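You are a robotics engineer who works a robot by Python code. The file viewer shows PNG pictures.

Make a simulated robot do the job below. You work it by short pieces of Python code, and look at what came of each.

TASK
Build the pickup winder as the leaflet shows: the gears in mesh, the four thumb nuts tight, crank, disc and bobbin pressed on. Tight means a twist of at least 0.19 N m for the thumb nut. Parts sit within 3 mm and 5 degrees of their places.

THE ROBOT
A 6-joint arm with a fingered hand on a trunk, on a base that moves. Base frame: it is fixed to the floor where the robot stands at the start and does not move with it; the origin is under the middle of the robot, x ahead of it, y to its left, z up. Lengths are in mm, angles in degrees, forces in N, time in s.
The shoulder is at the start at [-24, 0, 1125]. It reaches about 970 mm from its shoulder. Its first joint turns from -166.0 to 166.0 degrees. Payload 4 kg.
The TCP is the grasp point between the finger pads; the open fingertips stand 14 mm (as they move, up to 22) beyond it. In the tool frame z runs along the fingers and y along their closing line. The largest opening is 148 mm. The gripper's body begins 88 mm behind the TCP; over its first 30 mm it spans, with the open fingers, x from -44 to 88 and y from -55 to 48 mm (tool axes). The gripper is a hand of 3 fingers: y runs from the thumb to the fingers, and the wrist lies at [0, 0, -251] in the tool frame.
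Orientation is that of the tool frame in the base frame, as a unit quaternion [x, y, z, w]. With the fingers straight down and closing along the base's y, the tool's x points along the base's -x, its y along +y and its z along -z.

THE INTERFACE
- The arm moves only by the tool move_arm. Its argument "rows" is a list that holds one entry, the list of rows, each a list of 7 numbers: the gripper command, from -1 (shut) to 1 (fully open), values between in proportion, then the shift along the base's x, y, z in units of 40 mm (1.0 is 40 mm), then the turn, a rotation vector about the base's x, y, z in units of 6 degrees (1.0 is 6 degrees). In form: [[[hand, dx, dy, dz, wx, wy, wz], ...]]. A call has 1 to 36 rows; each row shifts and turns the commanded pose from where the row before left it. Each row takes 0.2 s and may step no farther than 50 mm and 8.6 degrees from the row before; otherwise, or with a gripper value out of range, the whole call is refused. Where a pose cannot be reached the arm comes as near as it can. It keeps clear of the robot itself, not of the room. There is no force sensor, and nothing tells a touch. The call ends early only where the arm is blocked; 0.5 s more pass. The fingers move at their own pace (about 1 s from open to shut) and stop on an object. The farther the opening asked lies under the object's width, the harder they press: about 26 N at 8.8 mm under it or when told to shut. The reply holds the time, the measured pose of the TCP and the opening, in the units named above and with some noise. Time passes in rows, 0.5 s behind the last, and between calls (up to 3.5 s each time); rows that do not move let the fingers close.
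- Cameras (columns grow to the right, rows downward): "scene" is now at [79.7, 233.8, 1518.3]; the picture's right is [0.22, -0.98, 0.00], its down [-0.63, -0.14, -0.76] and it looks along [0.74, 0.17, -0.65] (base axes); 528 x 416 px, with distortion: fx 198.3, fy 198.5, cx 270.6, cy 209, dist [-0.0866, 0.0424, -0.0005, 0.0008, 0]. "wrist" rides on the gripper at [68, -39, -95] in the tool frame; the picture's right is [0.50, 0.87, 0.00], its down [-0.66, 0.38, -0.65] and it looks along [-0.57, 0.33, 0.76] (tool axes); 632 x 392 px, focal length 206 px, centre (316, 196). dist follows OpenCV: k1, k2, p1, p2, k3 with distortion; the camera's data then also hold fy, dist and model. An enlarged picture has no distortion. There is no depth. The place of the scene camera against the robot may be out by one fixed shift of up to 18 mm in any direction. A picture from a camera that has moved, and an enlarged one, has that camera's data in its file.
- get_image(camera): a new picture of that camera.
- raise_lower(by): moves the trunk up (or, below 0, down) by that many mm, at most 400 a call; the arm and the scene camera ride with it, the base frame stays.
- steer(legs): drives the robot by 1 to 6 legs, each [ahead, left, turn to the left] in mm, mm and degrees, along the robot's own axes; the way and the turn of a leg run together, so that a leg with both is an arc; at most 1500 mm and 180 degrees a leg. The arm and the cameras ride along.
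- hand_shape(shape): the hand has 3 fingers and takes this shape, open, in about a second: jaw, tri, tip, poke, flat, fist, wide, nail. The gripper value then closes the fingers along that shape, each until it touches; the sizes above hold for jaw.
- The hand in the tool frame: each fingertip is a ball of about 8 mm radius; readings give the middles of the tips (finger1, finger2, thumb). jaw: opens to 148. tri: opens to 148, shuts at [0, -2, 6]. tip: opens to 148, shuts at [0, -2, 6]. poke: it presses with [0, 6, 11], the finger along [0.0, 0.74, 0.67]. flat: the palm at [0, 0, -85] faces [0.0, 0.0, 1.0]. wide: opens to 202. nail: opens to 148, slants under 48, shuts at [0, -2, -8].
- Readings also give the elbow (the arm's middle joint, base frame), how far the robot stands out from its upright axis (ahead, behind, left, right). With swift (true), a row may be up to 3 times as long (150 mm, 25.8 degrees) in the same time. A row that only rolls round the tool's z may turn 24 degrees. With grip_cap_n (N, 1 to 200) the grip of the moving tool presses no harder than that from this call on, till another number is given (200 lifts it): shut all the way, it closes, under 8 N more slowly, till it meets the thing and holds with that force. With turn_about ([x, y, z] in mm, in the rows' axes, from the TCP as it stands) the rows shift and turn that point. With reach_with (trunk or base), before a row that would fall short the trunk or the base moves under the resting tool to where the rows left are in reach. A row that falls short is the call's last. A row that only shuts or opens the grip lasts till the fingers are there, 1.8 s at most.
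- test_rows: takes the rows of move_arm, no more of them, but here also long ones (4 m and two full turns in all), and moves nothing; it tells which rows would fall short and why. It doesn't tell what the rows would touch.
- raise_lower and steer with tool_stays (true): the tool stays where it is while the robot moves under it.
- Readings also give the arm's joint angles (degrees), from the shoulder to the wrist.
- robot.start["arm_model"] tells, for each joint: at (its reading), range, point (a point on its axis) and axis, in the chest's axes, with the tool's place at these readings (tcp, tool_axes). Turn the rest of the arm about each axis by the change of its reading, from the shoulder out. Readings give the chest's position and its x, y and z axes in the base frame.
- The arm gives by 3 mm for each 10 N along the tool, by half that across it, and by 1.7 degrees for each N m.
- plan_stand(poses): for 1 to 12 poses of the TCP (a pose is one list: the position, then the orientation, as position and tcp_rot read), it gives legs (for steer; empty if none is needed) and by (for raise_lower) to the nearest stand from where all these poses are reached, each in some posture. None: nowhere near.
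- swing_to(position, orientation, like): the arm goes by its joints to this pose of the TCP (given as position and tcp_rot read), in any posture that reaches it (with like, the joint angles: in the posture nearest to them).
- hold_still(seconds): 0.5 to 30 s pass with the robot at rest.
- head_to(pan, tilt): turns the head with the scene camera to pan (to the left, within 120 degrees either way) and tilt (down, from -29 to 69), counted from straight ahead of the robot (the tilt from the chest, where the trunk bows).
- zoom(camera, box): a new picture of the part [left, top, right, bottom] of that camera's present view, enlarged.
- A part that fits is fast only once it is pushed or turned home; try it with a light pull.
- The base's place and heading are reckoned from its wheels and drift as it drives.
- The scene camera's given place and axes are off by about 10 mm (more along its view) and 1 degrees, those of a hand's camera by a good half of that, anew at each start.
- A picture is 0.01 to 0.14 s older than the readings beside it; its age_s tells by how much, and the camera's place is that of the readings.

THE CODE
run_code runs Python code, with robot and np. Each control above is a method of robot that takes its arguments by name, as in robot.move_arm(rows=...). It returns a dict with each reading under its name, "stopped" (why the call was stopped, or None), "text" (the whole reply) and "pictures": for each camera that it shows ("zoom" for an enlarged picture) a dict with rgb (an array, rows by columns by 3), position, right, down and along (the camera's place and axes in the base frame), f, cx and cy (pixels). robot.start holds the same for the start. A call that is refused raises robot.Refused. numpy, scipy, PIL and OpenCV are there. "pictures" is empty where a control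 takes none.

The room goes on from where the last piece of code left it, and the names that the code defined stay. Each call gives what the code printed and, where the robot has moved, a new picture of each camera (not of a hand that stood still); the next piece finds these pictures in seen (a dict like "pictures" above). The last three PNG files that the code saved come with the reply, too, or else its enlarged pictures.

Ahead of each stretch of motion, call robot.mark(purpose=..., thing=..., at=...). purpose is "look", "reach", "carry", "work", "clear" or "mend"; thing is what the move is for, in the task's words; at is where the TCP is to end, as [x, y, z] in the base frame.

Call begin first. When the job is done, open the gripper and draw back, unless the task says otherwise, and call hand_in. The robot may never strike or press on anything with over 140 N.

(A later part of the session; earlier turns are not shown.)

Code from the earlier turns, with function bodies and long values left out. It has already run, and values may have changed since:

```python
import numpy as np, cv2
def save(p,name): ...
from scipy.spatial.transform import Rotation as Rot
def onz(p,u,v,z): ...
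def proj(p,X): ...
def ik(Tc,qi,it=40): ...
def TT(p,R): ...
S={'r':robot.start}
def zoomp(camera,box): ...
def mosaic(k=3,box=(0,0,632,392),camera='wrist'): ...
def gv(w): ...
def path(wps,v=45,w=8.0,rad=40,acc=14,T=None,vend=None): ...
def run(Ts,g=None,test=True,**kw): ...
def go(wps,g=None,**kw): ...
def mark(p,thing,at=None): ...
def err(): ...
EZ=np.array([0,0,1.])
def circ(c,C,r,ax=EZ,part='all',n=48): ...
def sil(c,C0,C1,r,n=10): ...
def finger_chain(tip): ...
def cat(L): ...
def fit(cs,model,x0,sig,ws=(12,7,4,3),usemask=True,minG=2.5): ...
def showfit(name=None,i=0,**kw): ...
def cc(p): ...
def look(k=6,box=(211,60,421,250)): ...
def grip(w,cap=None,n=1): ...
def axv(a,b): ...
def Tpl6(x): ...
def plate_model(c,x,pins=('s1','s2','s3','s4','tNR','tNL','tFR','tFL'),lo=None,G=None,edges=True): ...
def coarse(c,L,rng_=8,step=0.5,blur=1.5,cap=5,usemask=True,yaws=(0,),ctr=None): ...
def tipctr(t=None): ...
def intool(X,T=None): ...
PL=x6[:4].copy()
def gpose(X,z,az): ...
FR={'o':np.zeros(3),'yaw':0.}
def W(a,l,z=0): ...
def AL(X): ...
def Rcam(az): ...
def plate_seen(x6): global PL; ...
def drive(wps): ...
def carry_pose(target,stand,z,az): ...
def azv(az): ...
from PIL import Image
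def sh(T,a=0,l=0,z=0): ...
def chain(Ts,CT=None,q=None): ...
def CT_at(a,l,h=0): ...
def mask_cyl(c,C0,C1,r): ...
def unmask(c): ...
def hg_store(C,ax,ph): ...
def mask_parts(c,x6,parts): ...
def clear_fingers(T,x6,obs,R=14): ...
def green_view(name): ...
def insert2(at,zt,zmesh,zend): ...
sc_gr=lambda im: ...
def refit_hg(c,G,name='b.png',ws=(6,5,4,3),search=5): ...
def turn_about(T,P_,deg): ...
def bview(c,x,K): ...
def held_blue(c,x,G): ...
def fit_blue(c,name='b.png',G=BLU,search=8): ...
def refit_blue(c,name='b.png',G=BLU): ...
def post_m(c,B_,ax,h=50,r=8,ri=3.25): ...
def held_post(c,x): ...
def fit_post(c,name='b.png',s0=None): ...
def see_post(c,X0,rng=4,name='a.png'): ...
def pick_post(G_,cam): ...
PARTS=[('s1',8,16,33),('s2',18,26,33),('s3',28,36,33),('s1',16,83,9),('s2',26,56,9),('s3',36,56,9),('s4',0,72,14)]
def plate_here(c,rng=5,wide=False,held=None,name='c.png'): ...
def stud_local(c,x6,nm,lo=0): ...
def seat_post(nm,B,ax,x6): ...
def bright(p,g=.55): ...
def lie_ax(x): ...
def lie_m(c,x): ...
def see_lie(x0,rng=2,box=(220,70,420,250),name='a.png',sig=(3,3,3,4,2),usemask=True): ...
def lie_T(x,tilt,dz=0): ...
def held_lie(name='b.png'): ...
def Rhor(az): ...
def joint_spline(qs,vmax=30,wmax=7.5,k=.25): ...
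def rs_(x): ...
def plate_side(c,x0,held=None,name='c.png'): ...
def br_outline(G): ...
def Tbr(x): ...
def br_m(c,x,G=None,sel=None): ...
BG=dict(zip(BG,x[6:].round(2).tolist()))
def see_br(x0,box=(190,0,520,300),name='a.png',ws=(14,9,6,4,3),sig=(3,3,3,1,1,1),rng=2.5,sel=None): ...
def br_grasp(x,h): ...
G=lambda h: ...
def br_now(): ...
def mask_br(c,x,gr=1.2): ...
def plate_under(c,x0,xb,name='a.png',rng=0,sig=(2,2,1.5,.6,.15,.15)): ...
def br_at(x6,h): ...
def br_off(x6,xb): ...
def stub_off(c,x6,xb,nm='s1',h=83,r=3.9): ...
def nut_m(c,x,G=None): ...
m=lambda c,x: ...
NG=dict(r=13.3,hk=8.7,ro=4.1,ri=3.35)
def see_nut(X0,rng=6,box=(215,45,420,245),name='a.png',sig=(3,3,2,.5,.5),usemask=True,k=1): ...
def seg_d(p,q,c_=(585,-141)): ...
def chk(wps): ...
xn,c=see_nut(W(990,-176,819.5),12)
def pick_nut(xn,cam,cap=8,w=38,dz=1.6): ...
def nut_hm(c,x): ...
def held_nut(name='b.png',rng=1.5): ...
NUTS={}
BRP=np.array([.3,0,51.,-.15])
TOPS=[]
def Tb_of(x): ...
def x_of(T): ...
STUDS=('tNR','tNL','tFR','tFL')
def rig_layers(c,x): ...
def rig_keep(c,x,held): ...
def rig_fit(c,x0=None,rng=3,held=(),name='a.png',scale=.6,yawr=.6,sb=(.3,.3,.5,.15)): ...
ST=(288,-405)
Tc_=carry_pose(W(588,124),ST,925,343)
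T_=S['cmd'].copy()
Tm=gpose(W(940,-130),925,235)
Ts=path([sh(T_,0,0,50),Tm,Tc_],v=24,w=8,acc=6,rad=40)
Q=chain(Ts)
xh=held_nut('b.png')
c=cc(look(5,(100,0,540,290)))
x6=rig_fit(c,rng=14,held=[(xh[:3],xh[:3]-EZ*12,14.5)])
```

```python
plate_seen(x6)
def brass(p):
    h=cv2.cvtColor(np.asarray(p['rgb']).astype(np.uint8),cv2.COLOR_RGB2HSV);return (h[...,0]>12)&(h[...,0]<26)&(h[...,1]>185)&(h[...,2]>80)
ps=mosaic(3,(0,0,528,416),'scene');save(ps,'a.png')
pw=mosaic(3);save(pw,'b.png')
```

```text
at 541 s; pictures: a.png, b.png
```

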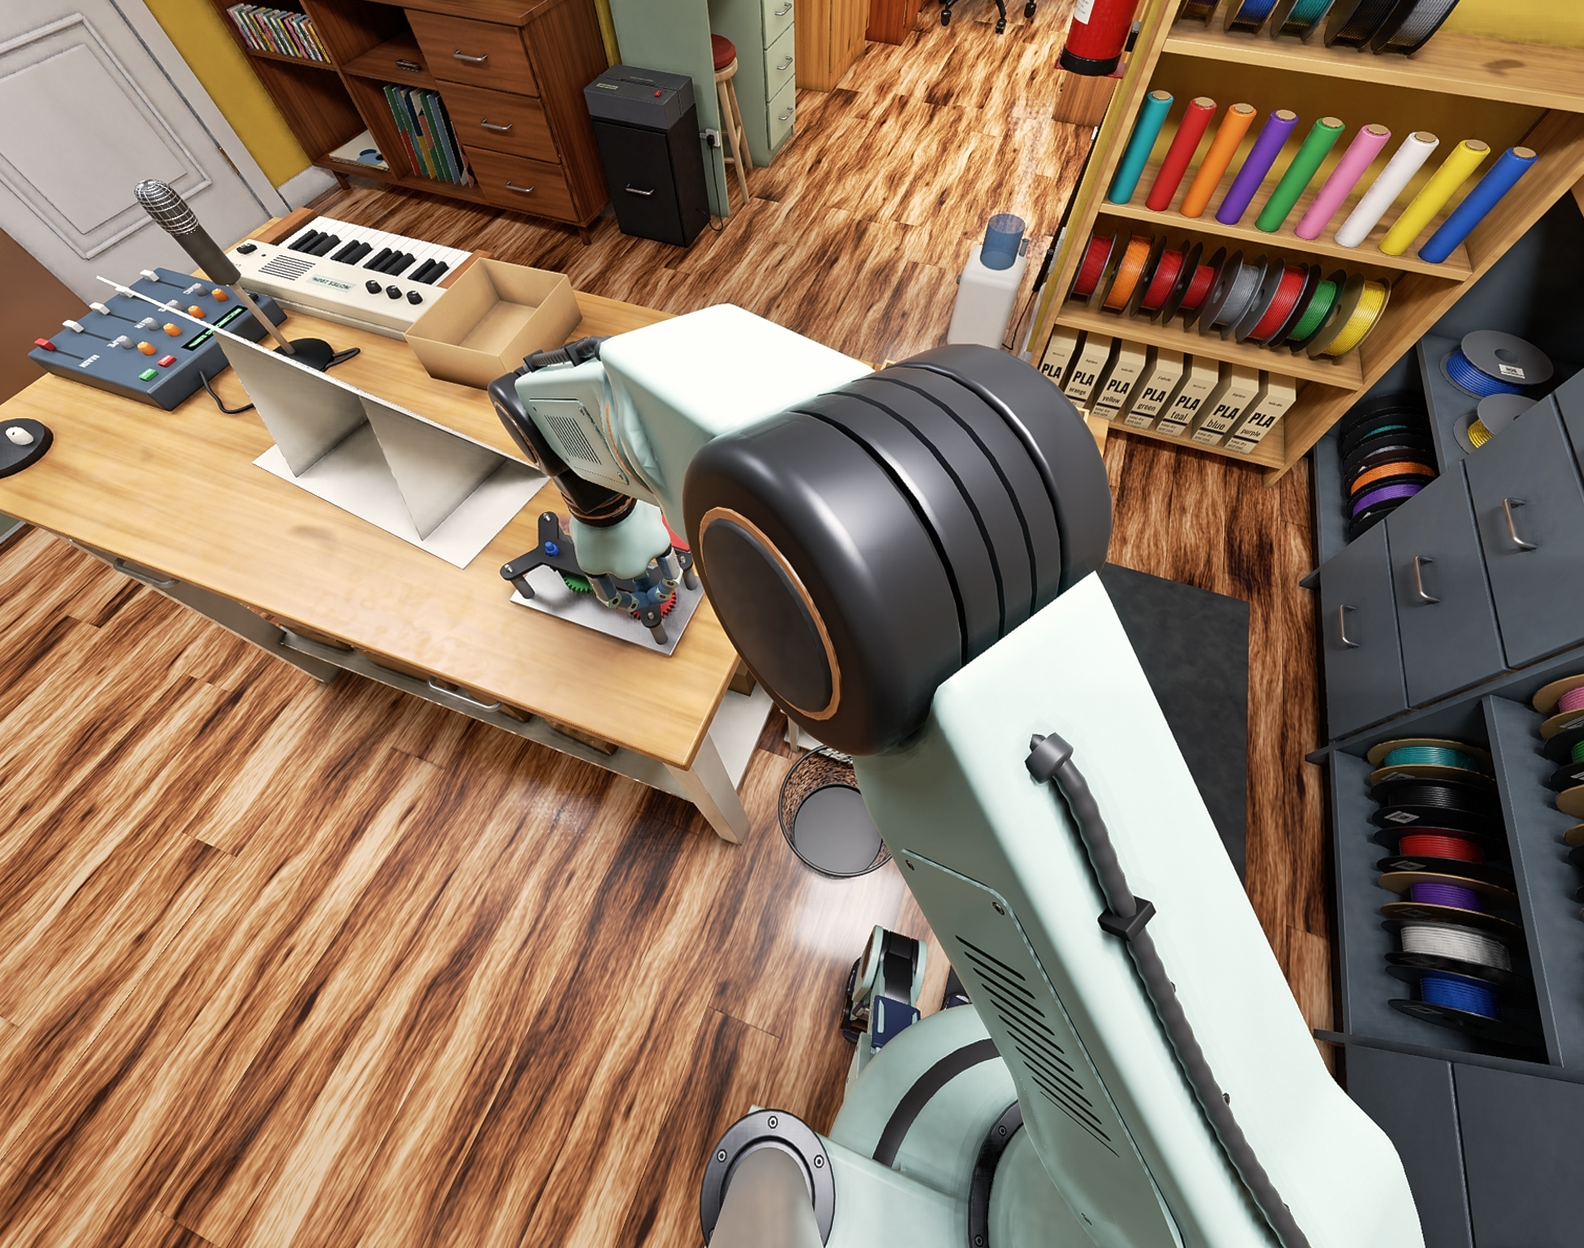

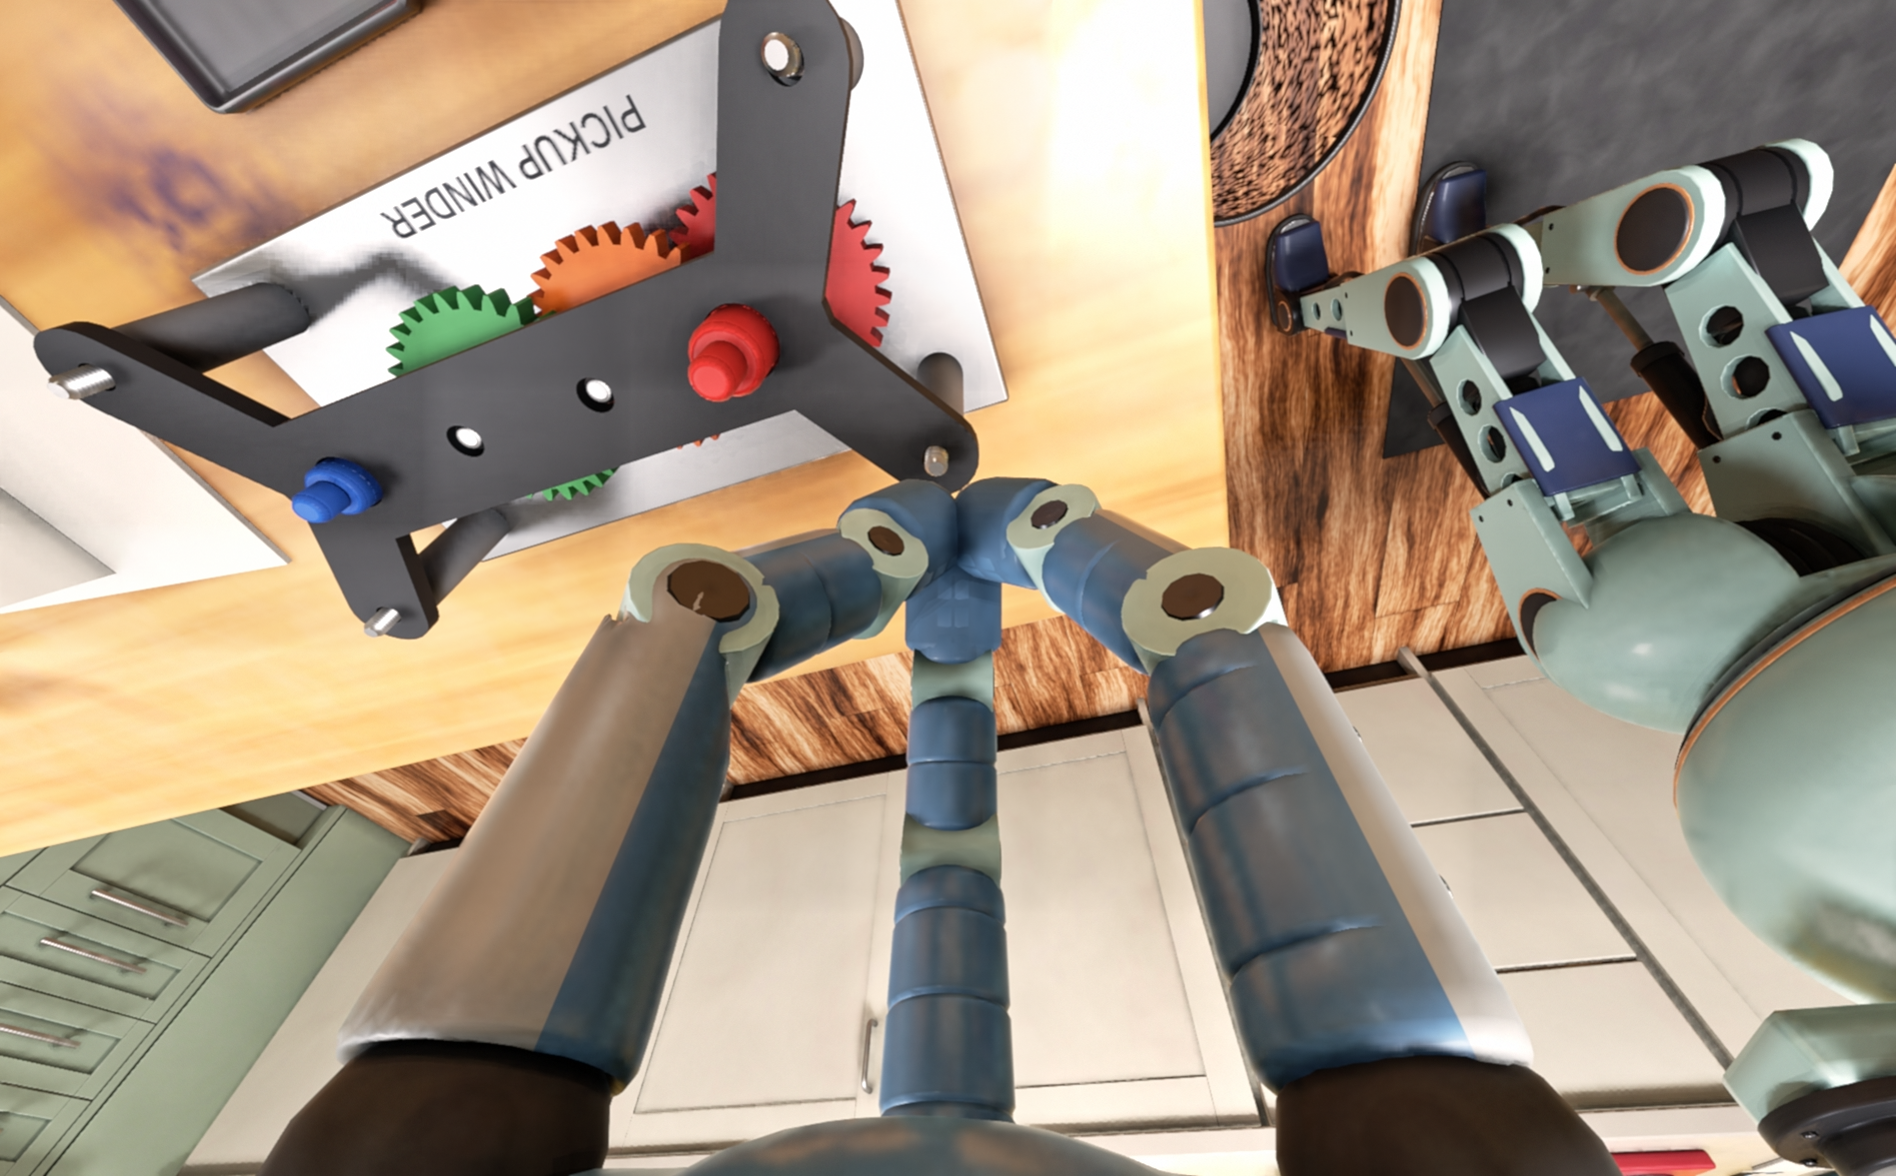

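```python
Th=gpose(W(885,-190),950,215);mark('mend','thumb nut',Th[:3,3])
r=go([sh(S['cmd'],20,-30,22),Th],g=gv(40),w=8.3)
ps=mosaic(4,(190,110,400,310),'scene');save(ps,'a.png');pw=mosaic(3);save(pw,'b.png')
```

```text
at 545 s; pictures: scene, wrist, a.png, b.png
```

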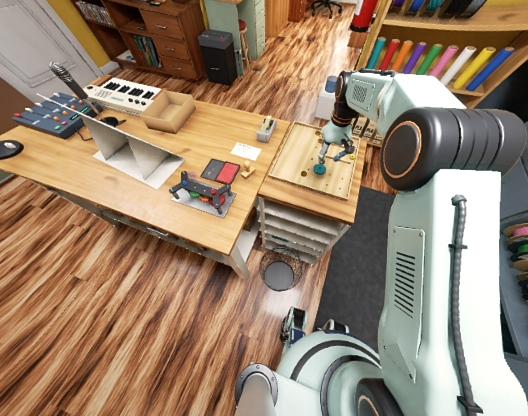

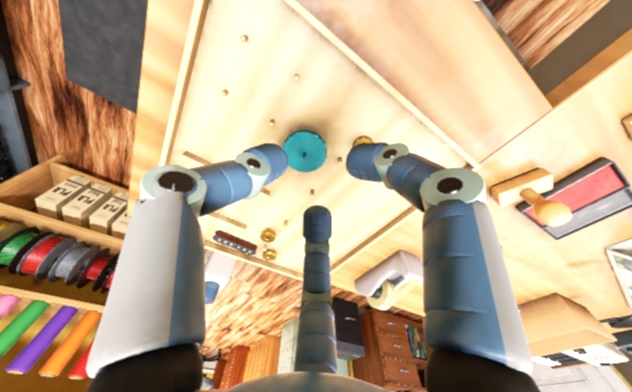

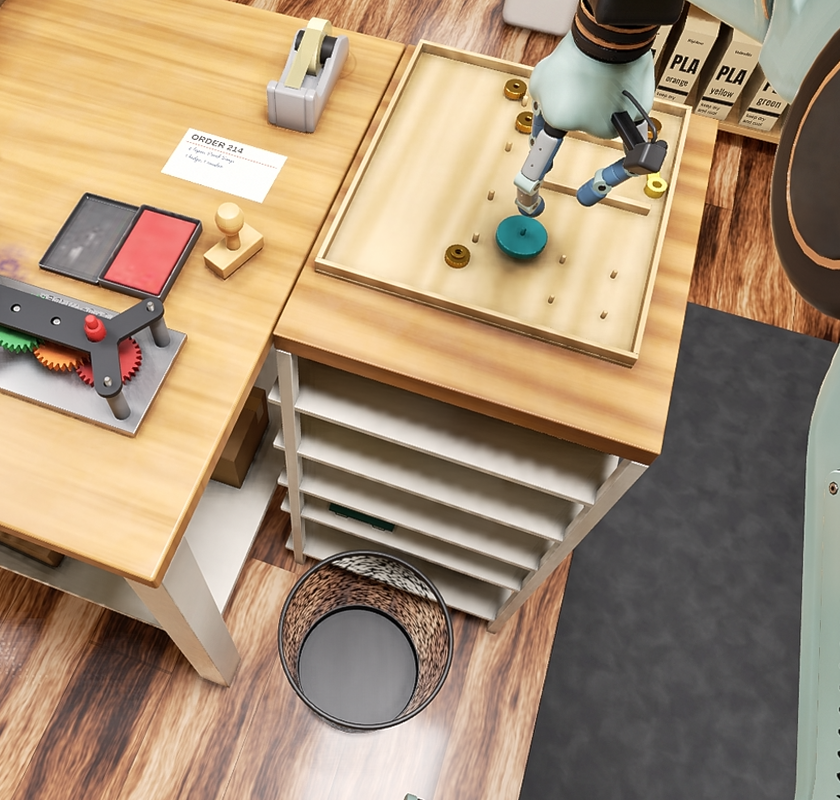

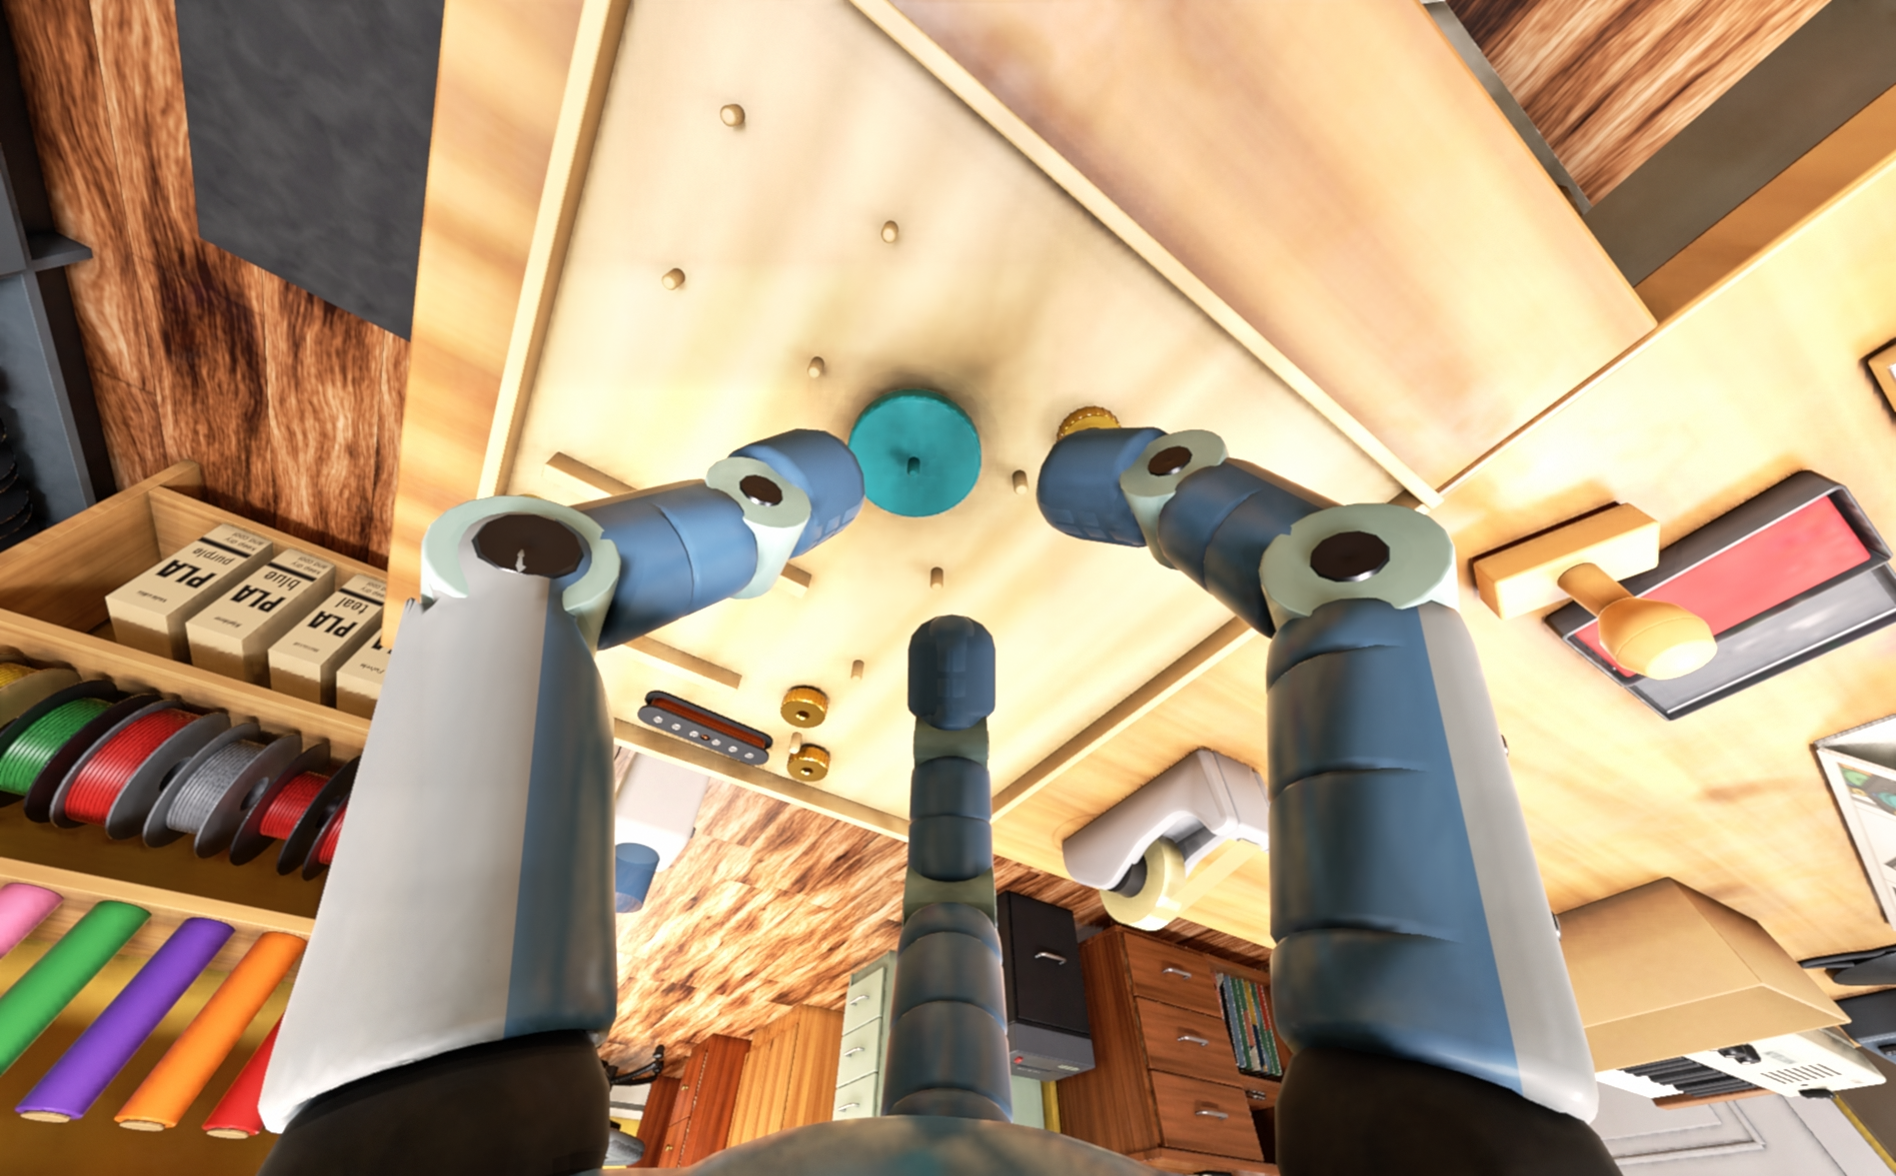

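```python
u,v=190+457/4,110+255/4
z=zoomp('scene',[u-15,v-12,u+15,v+12]);save(z,'a.png');print(AL(onz(z,264,200,819.5)))
p=mosaic(6,(330,120,400,165));Image.fromarray(p['rgb']).resize((1260,810),Image.LANCZOS).save('b.png')
```

```text
[ 872.11  -119.822  819.5  ]
at 545 s; pictures: a.png, b.png
```

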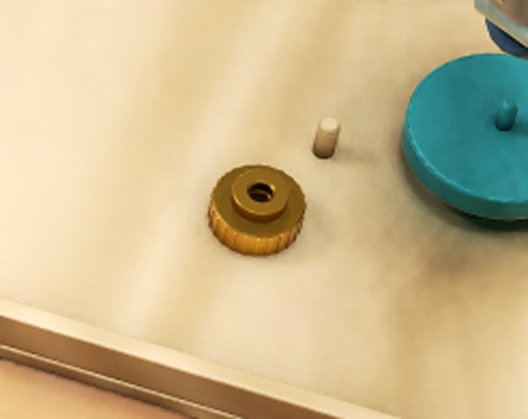

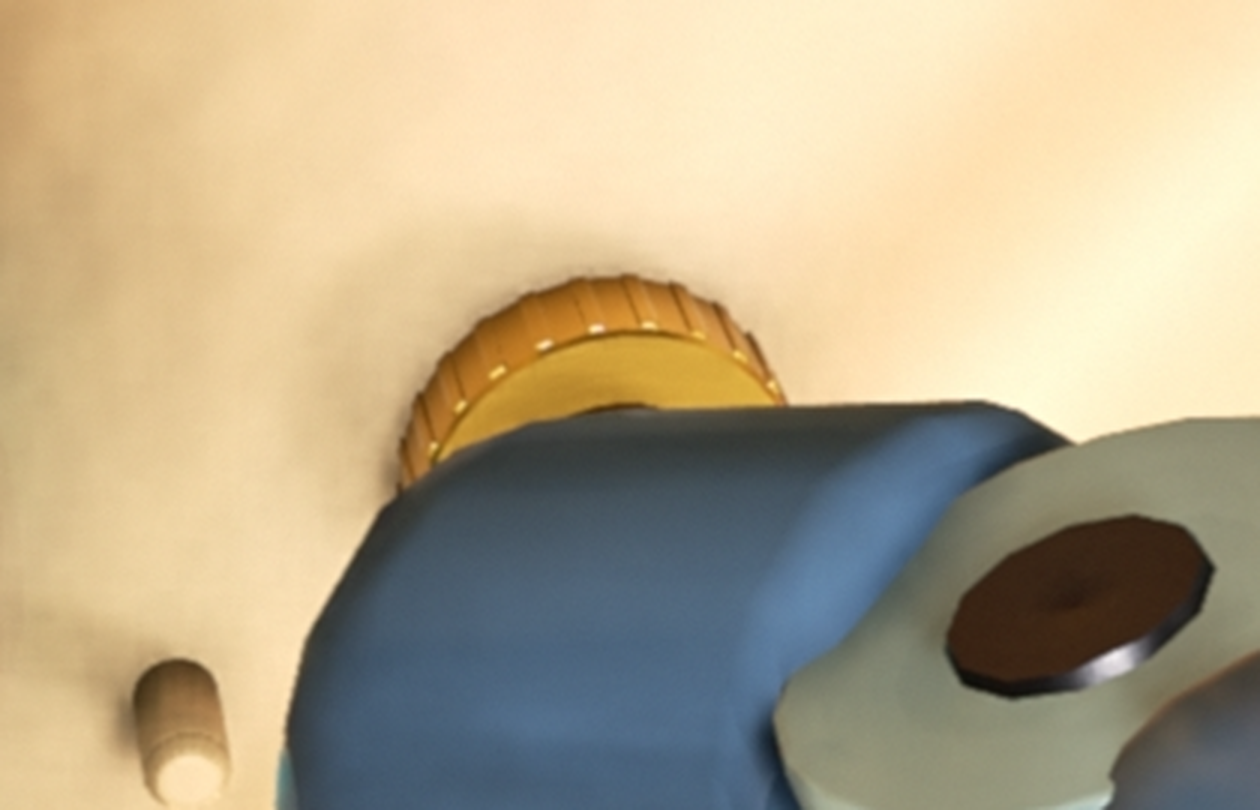

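```python
ST=(402,-498)
def pitchR(az,phi,cam): return Rot.from_rotvec(np.cross(-EZ,azv(az))*np.radians(phi)).as_matrix()@Rcam(cam)
CT_=CT_at(*ST)
for nm,T_ in [('pick',gpose(W(872,-120),820,150)),('lean',TT(W(895,-3,827),pitchR(90,52,150))),('push',gpose(W(895,-15),835,150)),('repick',gpose(W(895,-24),820,150)),('tFR',gpose(W(673,124),880,150)),('tNR',gpose(W(588,124),880,150))]:
    q,e=ik(np.linalg.inv(CT_)@T_,[-40,60,50,0,60,20],200);print(nm,q.round(0),round(e,2))
print(AL(FR['o']+pitchR(90,52,150)[:,2]),chk([(318,-450),ST]))
```

```text
pick [-37.  53.  73.  -6.  48.  11.] 0.0
lean [-29.  60.  76.  82.  41. -70.] 0.0
push [-43.  70.  36.  -6.  69.  15.] 0.0
repick [-42.  69.  40.  -6.  65.  14.] 0.0
tFR [-65.  62.  48.  -8.  66.  38.] 0.01
tNR [-71.  57.  62.  -9.  59.  46.] 0.0
[ 0.     0.788 -0.616] [(395, 422), (401, 357)]
at 545 s; pictures: none, as the robot has not moved
```

```python
mark('mend','thumb nut',W(872,-120,865))
Tc_=carry_pose(W(872,-120),ST,925,150);print(AL(Tc_[:3,3]))
r=go([Tc_],w=8.3)
r=drive([(312,-448),ST]);assert not r['stopped']
r=go([gpose(W(872,-120),862,150)],v=25);err()
NG['rc']=7.5;NG['hc']=4.
def inv_m(c,x,G=None):
    G=NG if G is None else G;ax=axv(x[3],x[4]);C=np.array(x[:3]);Cc=C+ax*G['hc']
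    return [circ(c,C-ax*.15,G['r']-.25,ax,(100,150),20),circ(c,C-ax*.15,G['r']-.25,ax,(210,260),20),circ(c,C,G['r']-.55,ax,(-80,80),36),circ(c,C-ax*G['hk'],G['r']-.2,ax,(-65,65),30),sil(c,C-ax*(G['hk']-1),C-ax*1,G['r'],6),circ(c,Cc,G['ro'],ax,'all',28),circ(c,Cc,G['rc'],ax,'all',36)]
c=cc(look(6,(215,45,420,245)));X0=W(872,-120,816.2);s,d,_=coarse(c,inv_m(c,[*X0,0,0]),12,.4,blur=1.5)
ks_=['hc','rc'];m=lambda c,x:inv_m(c,x,{**NG,'hc':x[5],'rc':x[6]})
x=fit(c,m,[*(X0+d),0,0,4,7.5],[3,3,2,.3,.3,1.5,1.5],ws=(9,6,4,3),minG=1);print(AL(x[:3]).round(1),x[3:].round(2),S['q']);showfit('a.png',k=2,pad=60)
save(cc(look(3,(0,0,632,392))),'b.png')
```

```text
[764.859 -30.851 925.   ]
base [ 399.2 -499.4] 0.9 tcp [ 870.6 -116.9  925. ] t 550.1
cam-cmd [-0.23  0.83 -0.76] [ 0.15  0.42 -0.14] read-cmd [-1.   0.1 -0.6] w 40.3 q [-36.4  49.2  72.6  -5.6  51.8  10.9] t 551.4
[ 889.2 -119.2  813.1] [ 0.08 -0.03  3.97  8.24] n=116 in=0.78 med=0.38
at 551 s; pictures: scene, wrist, a.png, b.png
```

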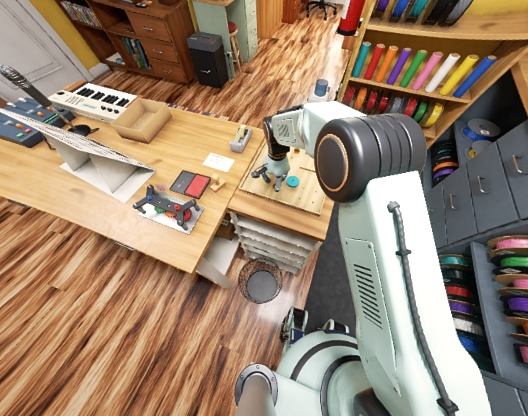

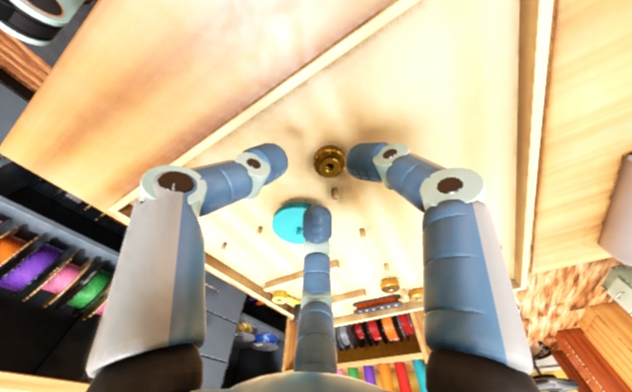

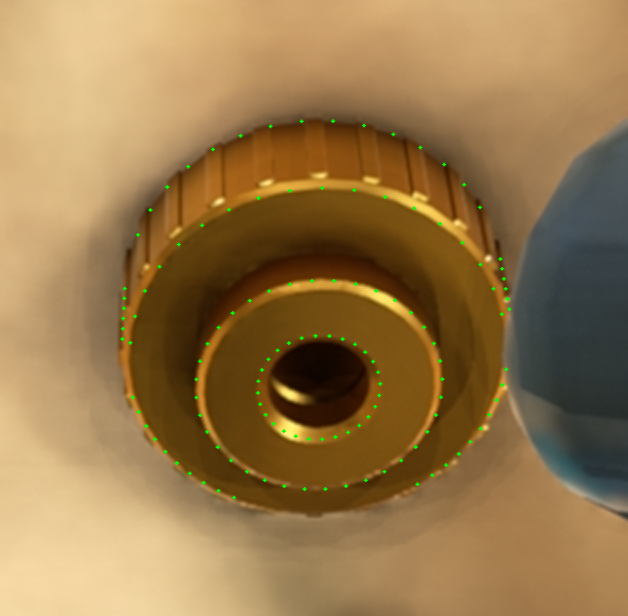

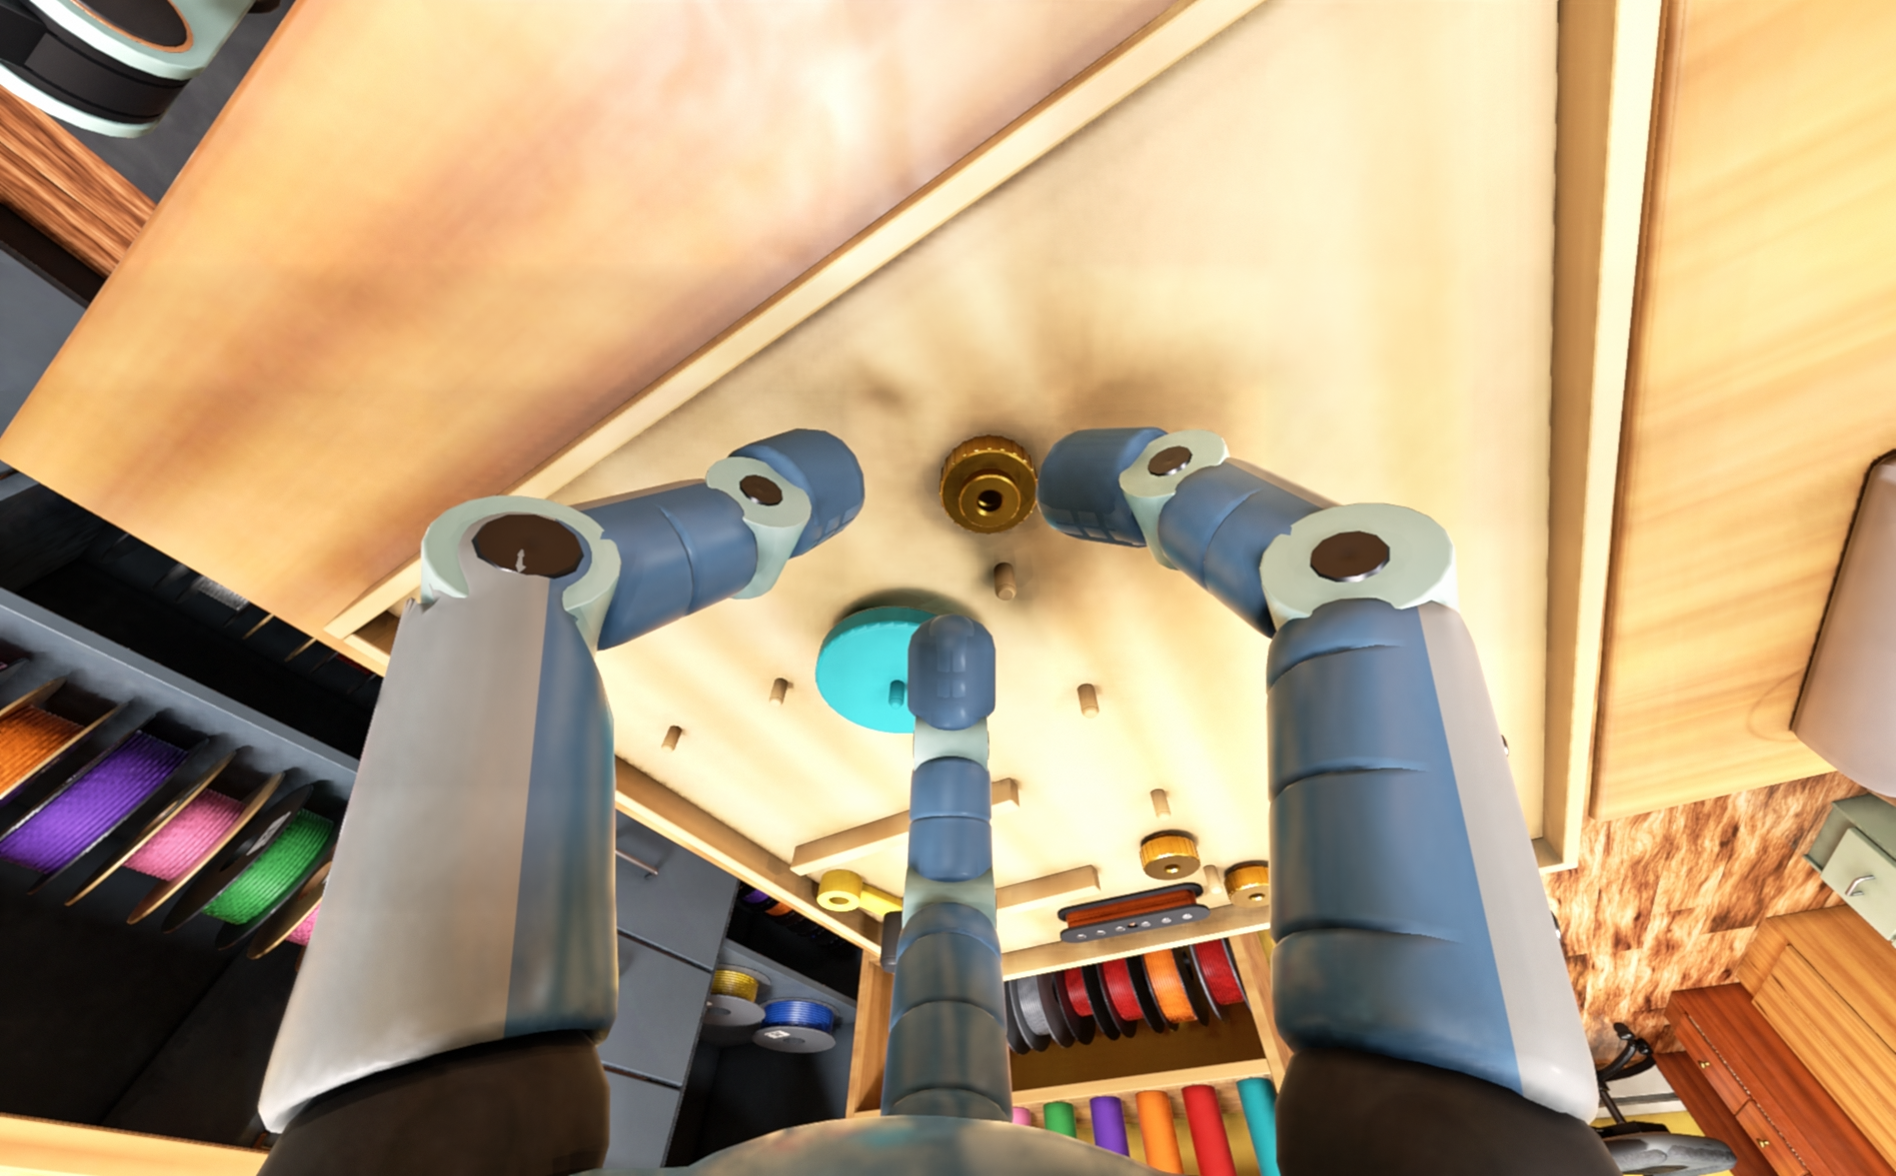

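```python
cw=cc(look(3,(0,0,632,392)));zf=807.7
for uv in ((1557,20),(1553,400),(1549,750)):print('wall foot',AL(onz(cw,*uv,zf)).round(1))
for z_ in (818,819.7,822):print('top inner',z_,[AL(onz(cw,*uv,z_)).round(1) for uv in ((1621,20),(1596,400),(1570,780))],'outer',AL(onz(cw,1626,400,z_)).round(1))
print('peg',AL(onz(cw,1003,570,zf)).round(1))
NG.update(hc=3.97,rc=8.2)
XN=onz(c,*proj(c,x[None,:3])[0],815.5);print(AL(XN))
```

```text
wall foot [855.8  12.4 807.7]
wall foot [938.3  14.5 807.7]
wall foot [1111.2   18.8  807.7]
top inner 818 [array([857.7,  15. , 818. ]), array([934.2,  16.5, 818. ]), array([1117.8,   19.7,  818. ])] outer [937.6  22.5 818. ]
top inner 819.7 [array([857.1,  13.9, 819.7]), array([932.6,  15.3, 819.7]), array([1114. ,   18.5,  819.7])] outer [936.   21.2 819.7]
top inner 822 [array([856.3,  12.3, 822. ]), array([930.5,  13.7, 822. ]), array([1108.9,   16.8,  822. ])] outer [933.9  19.5 822. ]
peg [ 919.  -129.8  807.7]
[ 887.876 -118.541  815.5  ]
at 551 s; pictures: 3839_zoom.png, 3840_zoom.png, 3841_zoom.png
```

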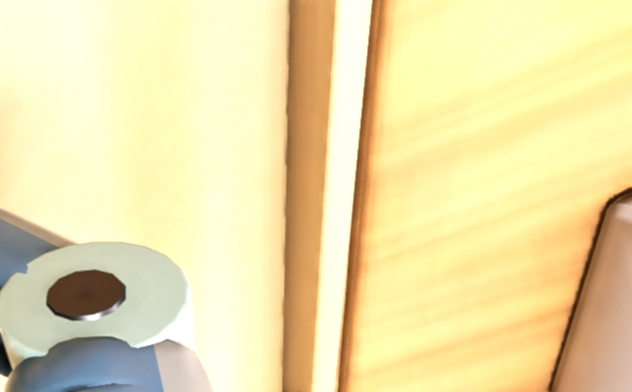

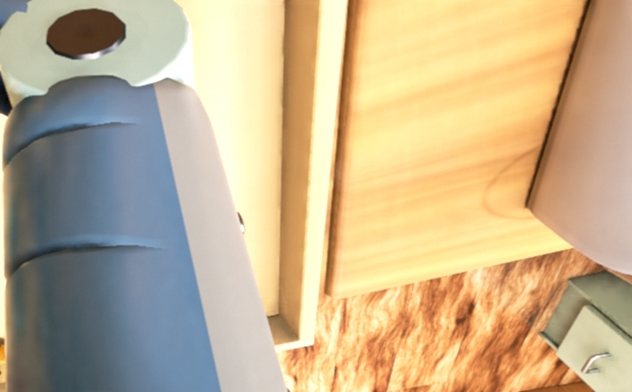

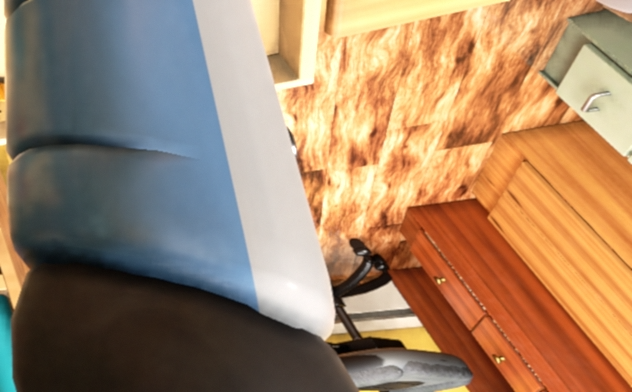

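```python
def see_inv(x0,rng=2.5,box=(255,110,380,235),name='a.png',sig=(3,3,2,.5,.5)):
    c=cc(look(6,box));x0=np.array(x0,float);best=None
    for dz in (-2,0,2):
        xx=x0+[0,0,dz,0,0];s,d,_=coarse(c,inv_m(c,xx),rng,.25,blur=1.5)
        if best is None or s>best[0]:best=(s,xx+np.r_[d,0,0])
    x=fit(c,inv_m,best[1],sig,ws=(8,6,4,3),minG=1);print('inv nut',AL(x[:3]).round(2),x[3:].round(1),S['q'],'in tool',intool(x[:3]).round(2))
    if name:showfit(name,k=2,pad=60)
    return x
Tg=gpose(XN,820.5,100);mark('mend','thumb nut',Tg[:3,3])
r=go([sh(Tg,0,0,24),Tg],g=gv(37),v=16,w=8,acc=7,rad=8);err()
xi=see_inv([*XN,0,0])
```

```text
cam-cmd [-0.58 -0.59 -0.28] [ 0.29 -0.01 -0.09] read-cmd [-1.3  0.7  0.9] w 35.5 q [-35.5  55.   68.   -5.9  50.3  60.1] t 553.6
inv nut [ 887.85 -119.65  813.91] [0.4 0.2] n=129 in=0.74 med=0.41 in tool [-0.75  1.15  6.59]
at 554 s; pictures: scene, wrist, a.png
```

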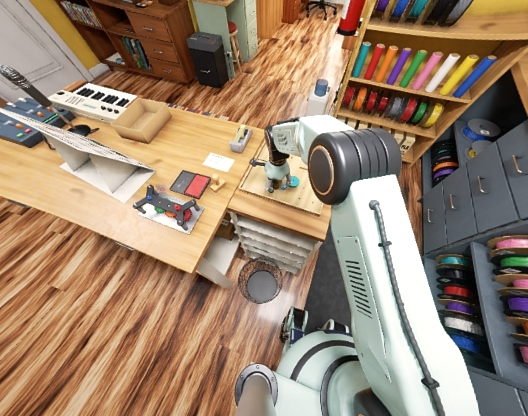

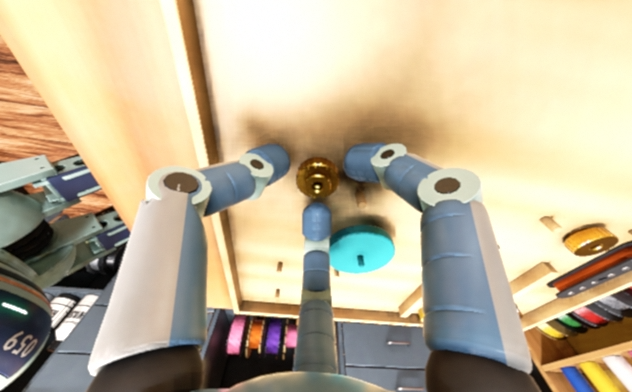

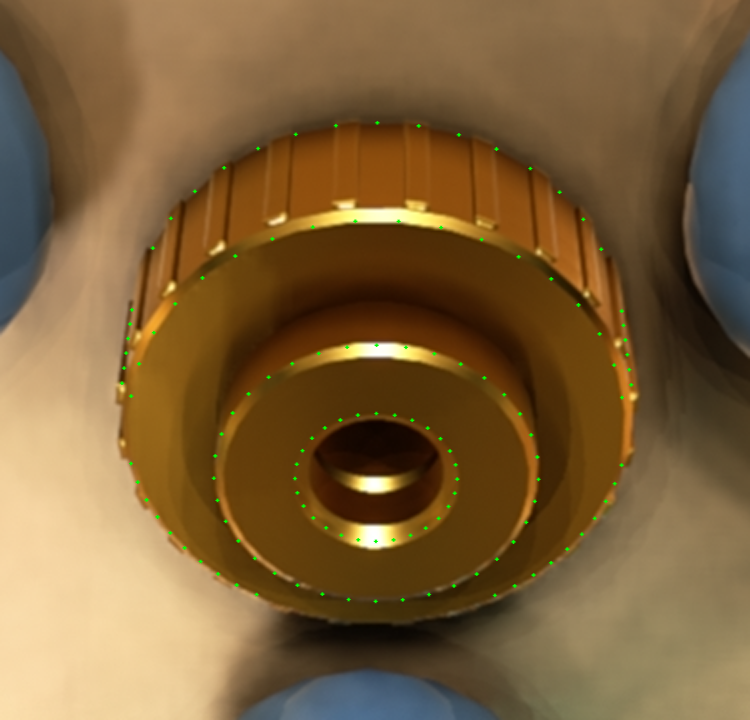

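```python
NG=dict(r=13.0,hk=8.5,ro=4.0,ri=3.27,rc=8.0,hc=3.9)
xi=see_inv(xi+[0,0,2.3,0,0],name=None)
r=grip(None,4.5);xi2=see_inv(xi,name=None,sig=(2,2,2,3,3))
r=run([sh(Tg,0,0,4),sh(Tg,0,0,10)]);print(r['fingertips'],tipctr())
xi3=see_inv(xi2+[0,0,10,0,0],sig=(2,2,2,3,3))
```

```text
inv nut [ 887.55 -117.85  816.33] [0.5 0.4] n=129 in=0.73 med=0.51 in tool [0.84 0.25 4.17]
w 19.5 [[17.6, 10.0, 6.1], [-15.9, 10.3, 7.0], [0.5, -19.3, 7.0]] t 554.3
inv nut [ 888.27 -117.7   816.32] [-0.3 -0.1] n=79 in=0.63 med=0.52 in tool [1.23 0.88 4.18]
[[16.5, 9.1, 5.6], [-16.0, 10.4, 6.5], [-0.7, -16.5, 5.6]] (array([-0.074,  1.657,  5.9  ]), np.float64(18.168132172241226))
inv nut [ 888.7  -117.44  826.41] [-0.1  1.4] n=78 in=0.68 med=0.60 in tool [1.61 1.2  4.09]
at 555 s; pictures: scene, wrist, a.png
```

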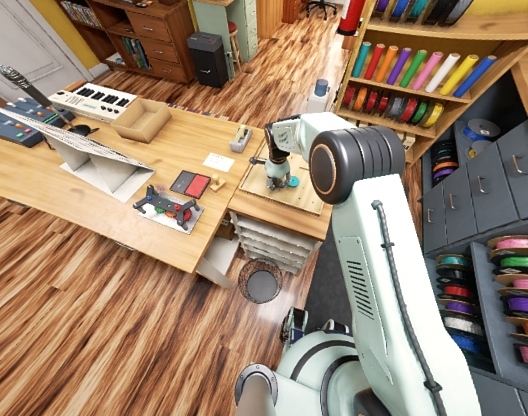

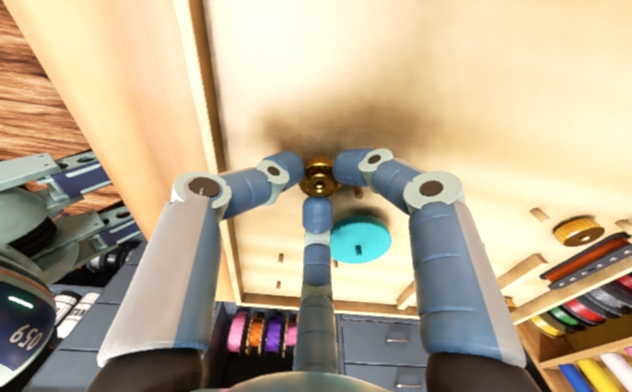

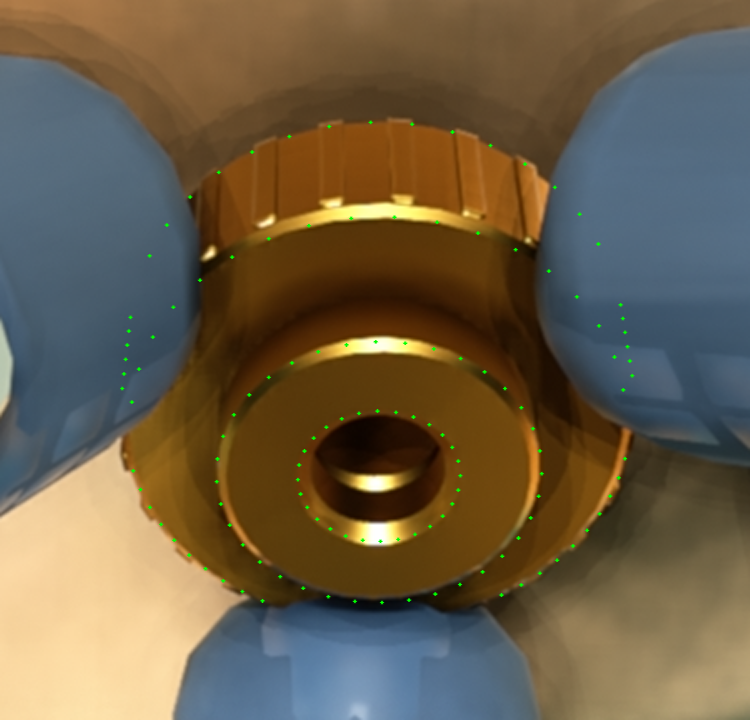

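```python
PF=np.array([1.2,1.1,12.6]);PHI=52;RL=pitchR(91.3,PHI,151.3)
def lean_T(a,l,z,R=None): R=RL if R is None else R;return TT(W(a,l,z)-R@PF,R)
T1=lean_T(893,3,828)
Ts=path([lean_T(889,-105,830,Rcam(106)),lean_T(892,-45,838,pitchR(91.3,24,134)),T1],v=14,w=5,acc=4,rad=30);Q=chain(Ts);print(len(Ts));print(Q[::3].round(0))
def low_pts(T,R=18.5):
    P=[]
    for an in (30,150,270):
        for p_,r_ in finger_chain([R*np.cos(np.radians(an)),R*np.sin(np.radians(an)),6])[:3]:P.append((T@np.r_[p_,1])[2]-r_+1.5)
    return min(P)-807.7
print([round(low_pts(t)) for t in Ts],low_pts(lean_T(893,10.6,818.7)),low_pts(lean_T(893,10.6,820.2),24))
mark('mend','thumb nut',lean_T(893,10.6,818.7)[:3,3])
r=run(Ts);err();print(r['fingertips'])
cL=cc(look(6,(215,60,420,260)));save(cL,'a.png')
```

```text
18
[[-36.  54.  67.  -6.  52.  59.   0.]
 [-36.  53.  68.  -2.  49.  46.   0.]
 [-34.  52.  72.  10.  41.  25.   0.]
 [-32.  52.  73.  27.  38.  -1.   0.]
 [-30.  53.  77.  53.  34. -34.   0.]
 [-28.  57.  77.  75.  39. -62.   0.]]
[12, 18, 21, 21, 21, 21, 21, 21, 21, 20, 19, 17, 15, 13, 11, 9, 8, 8] -1.4780644454910998 -2.145094017909628
cam-cmd [-0.12  0.93 -0.89] [ 0.14  0.3  -0.05] read-cmd [-0.   0.2  0.5] w 19.4 q [-27.6  58.7  76.1  79.7  42.3 -68.6] t 559.2
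[[16.5, 9.1, 5.6], [-16.2, 8.9, 5.5], [-0.7, -16.5, 5.6]]
at 559 s; pictures: scene, wrist, a.png
```

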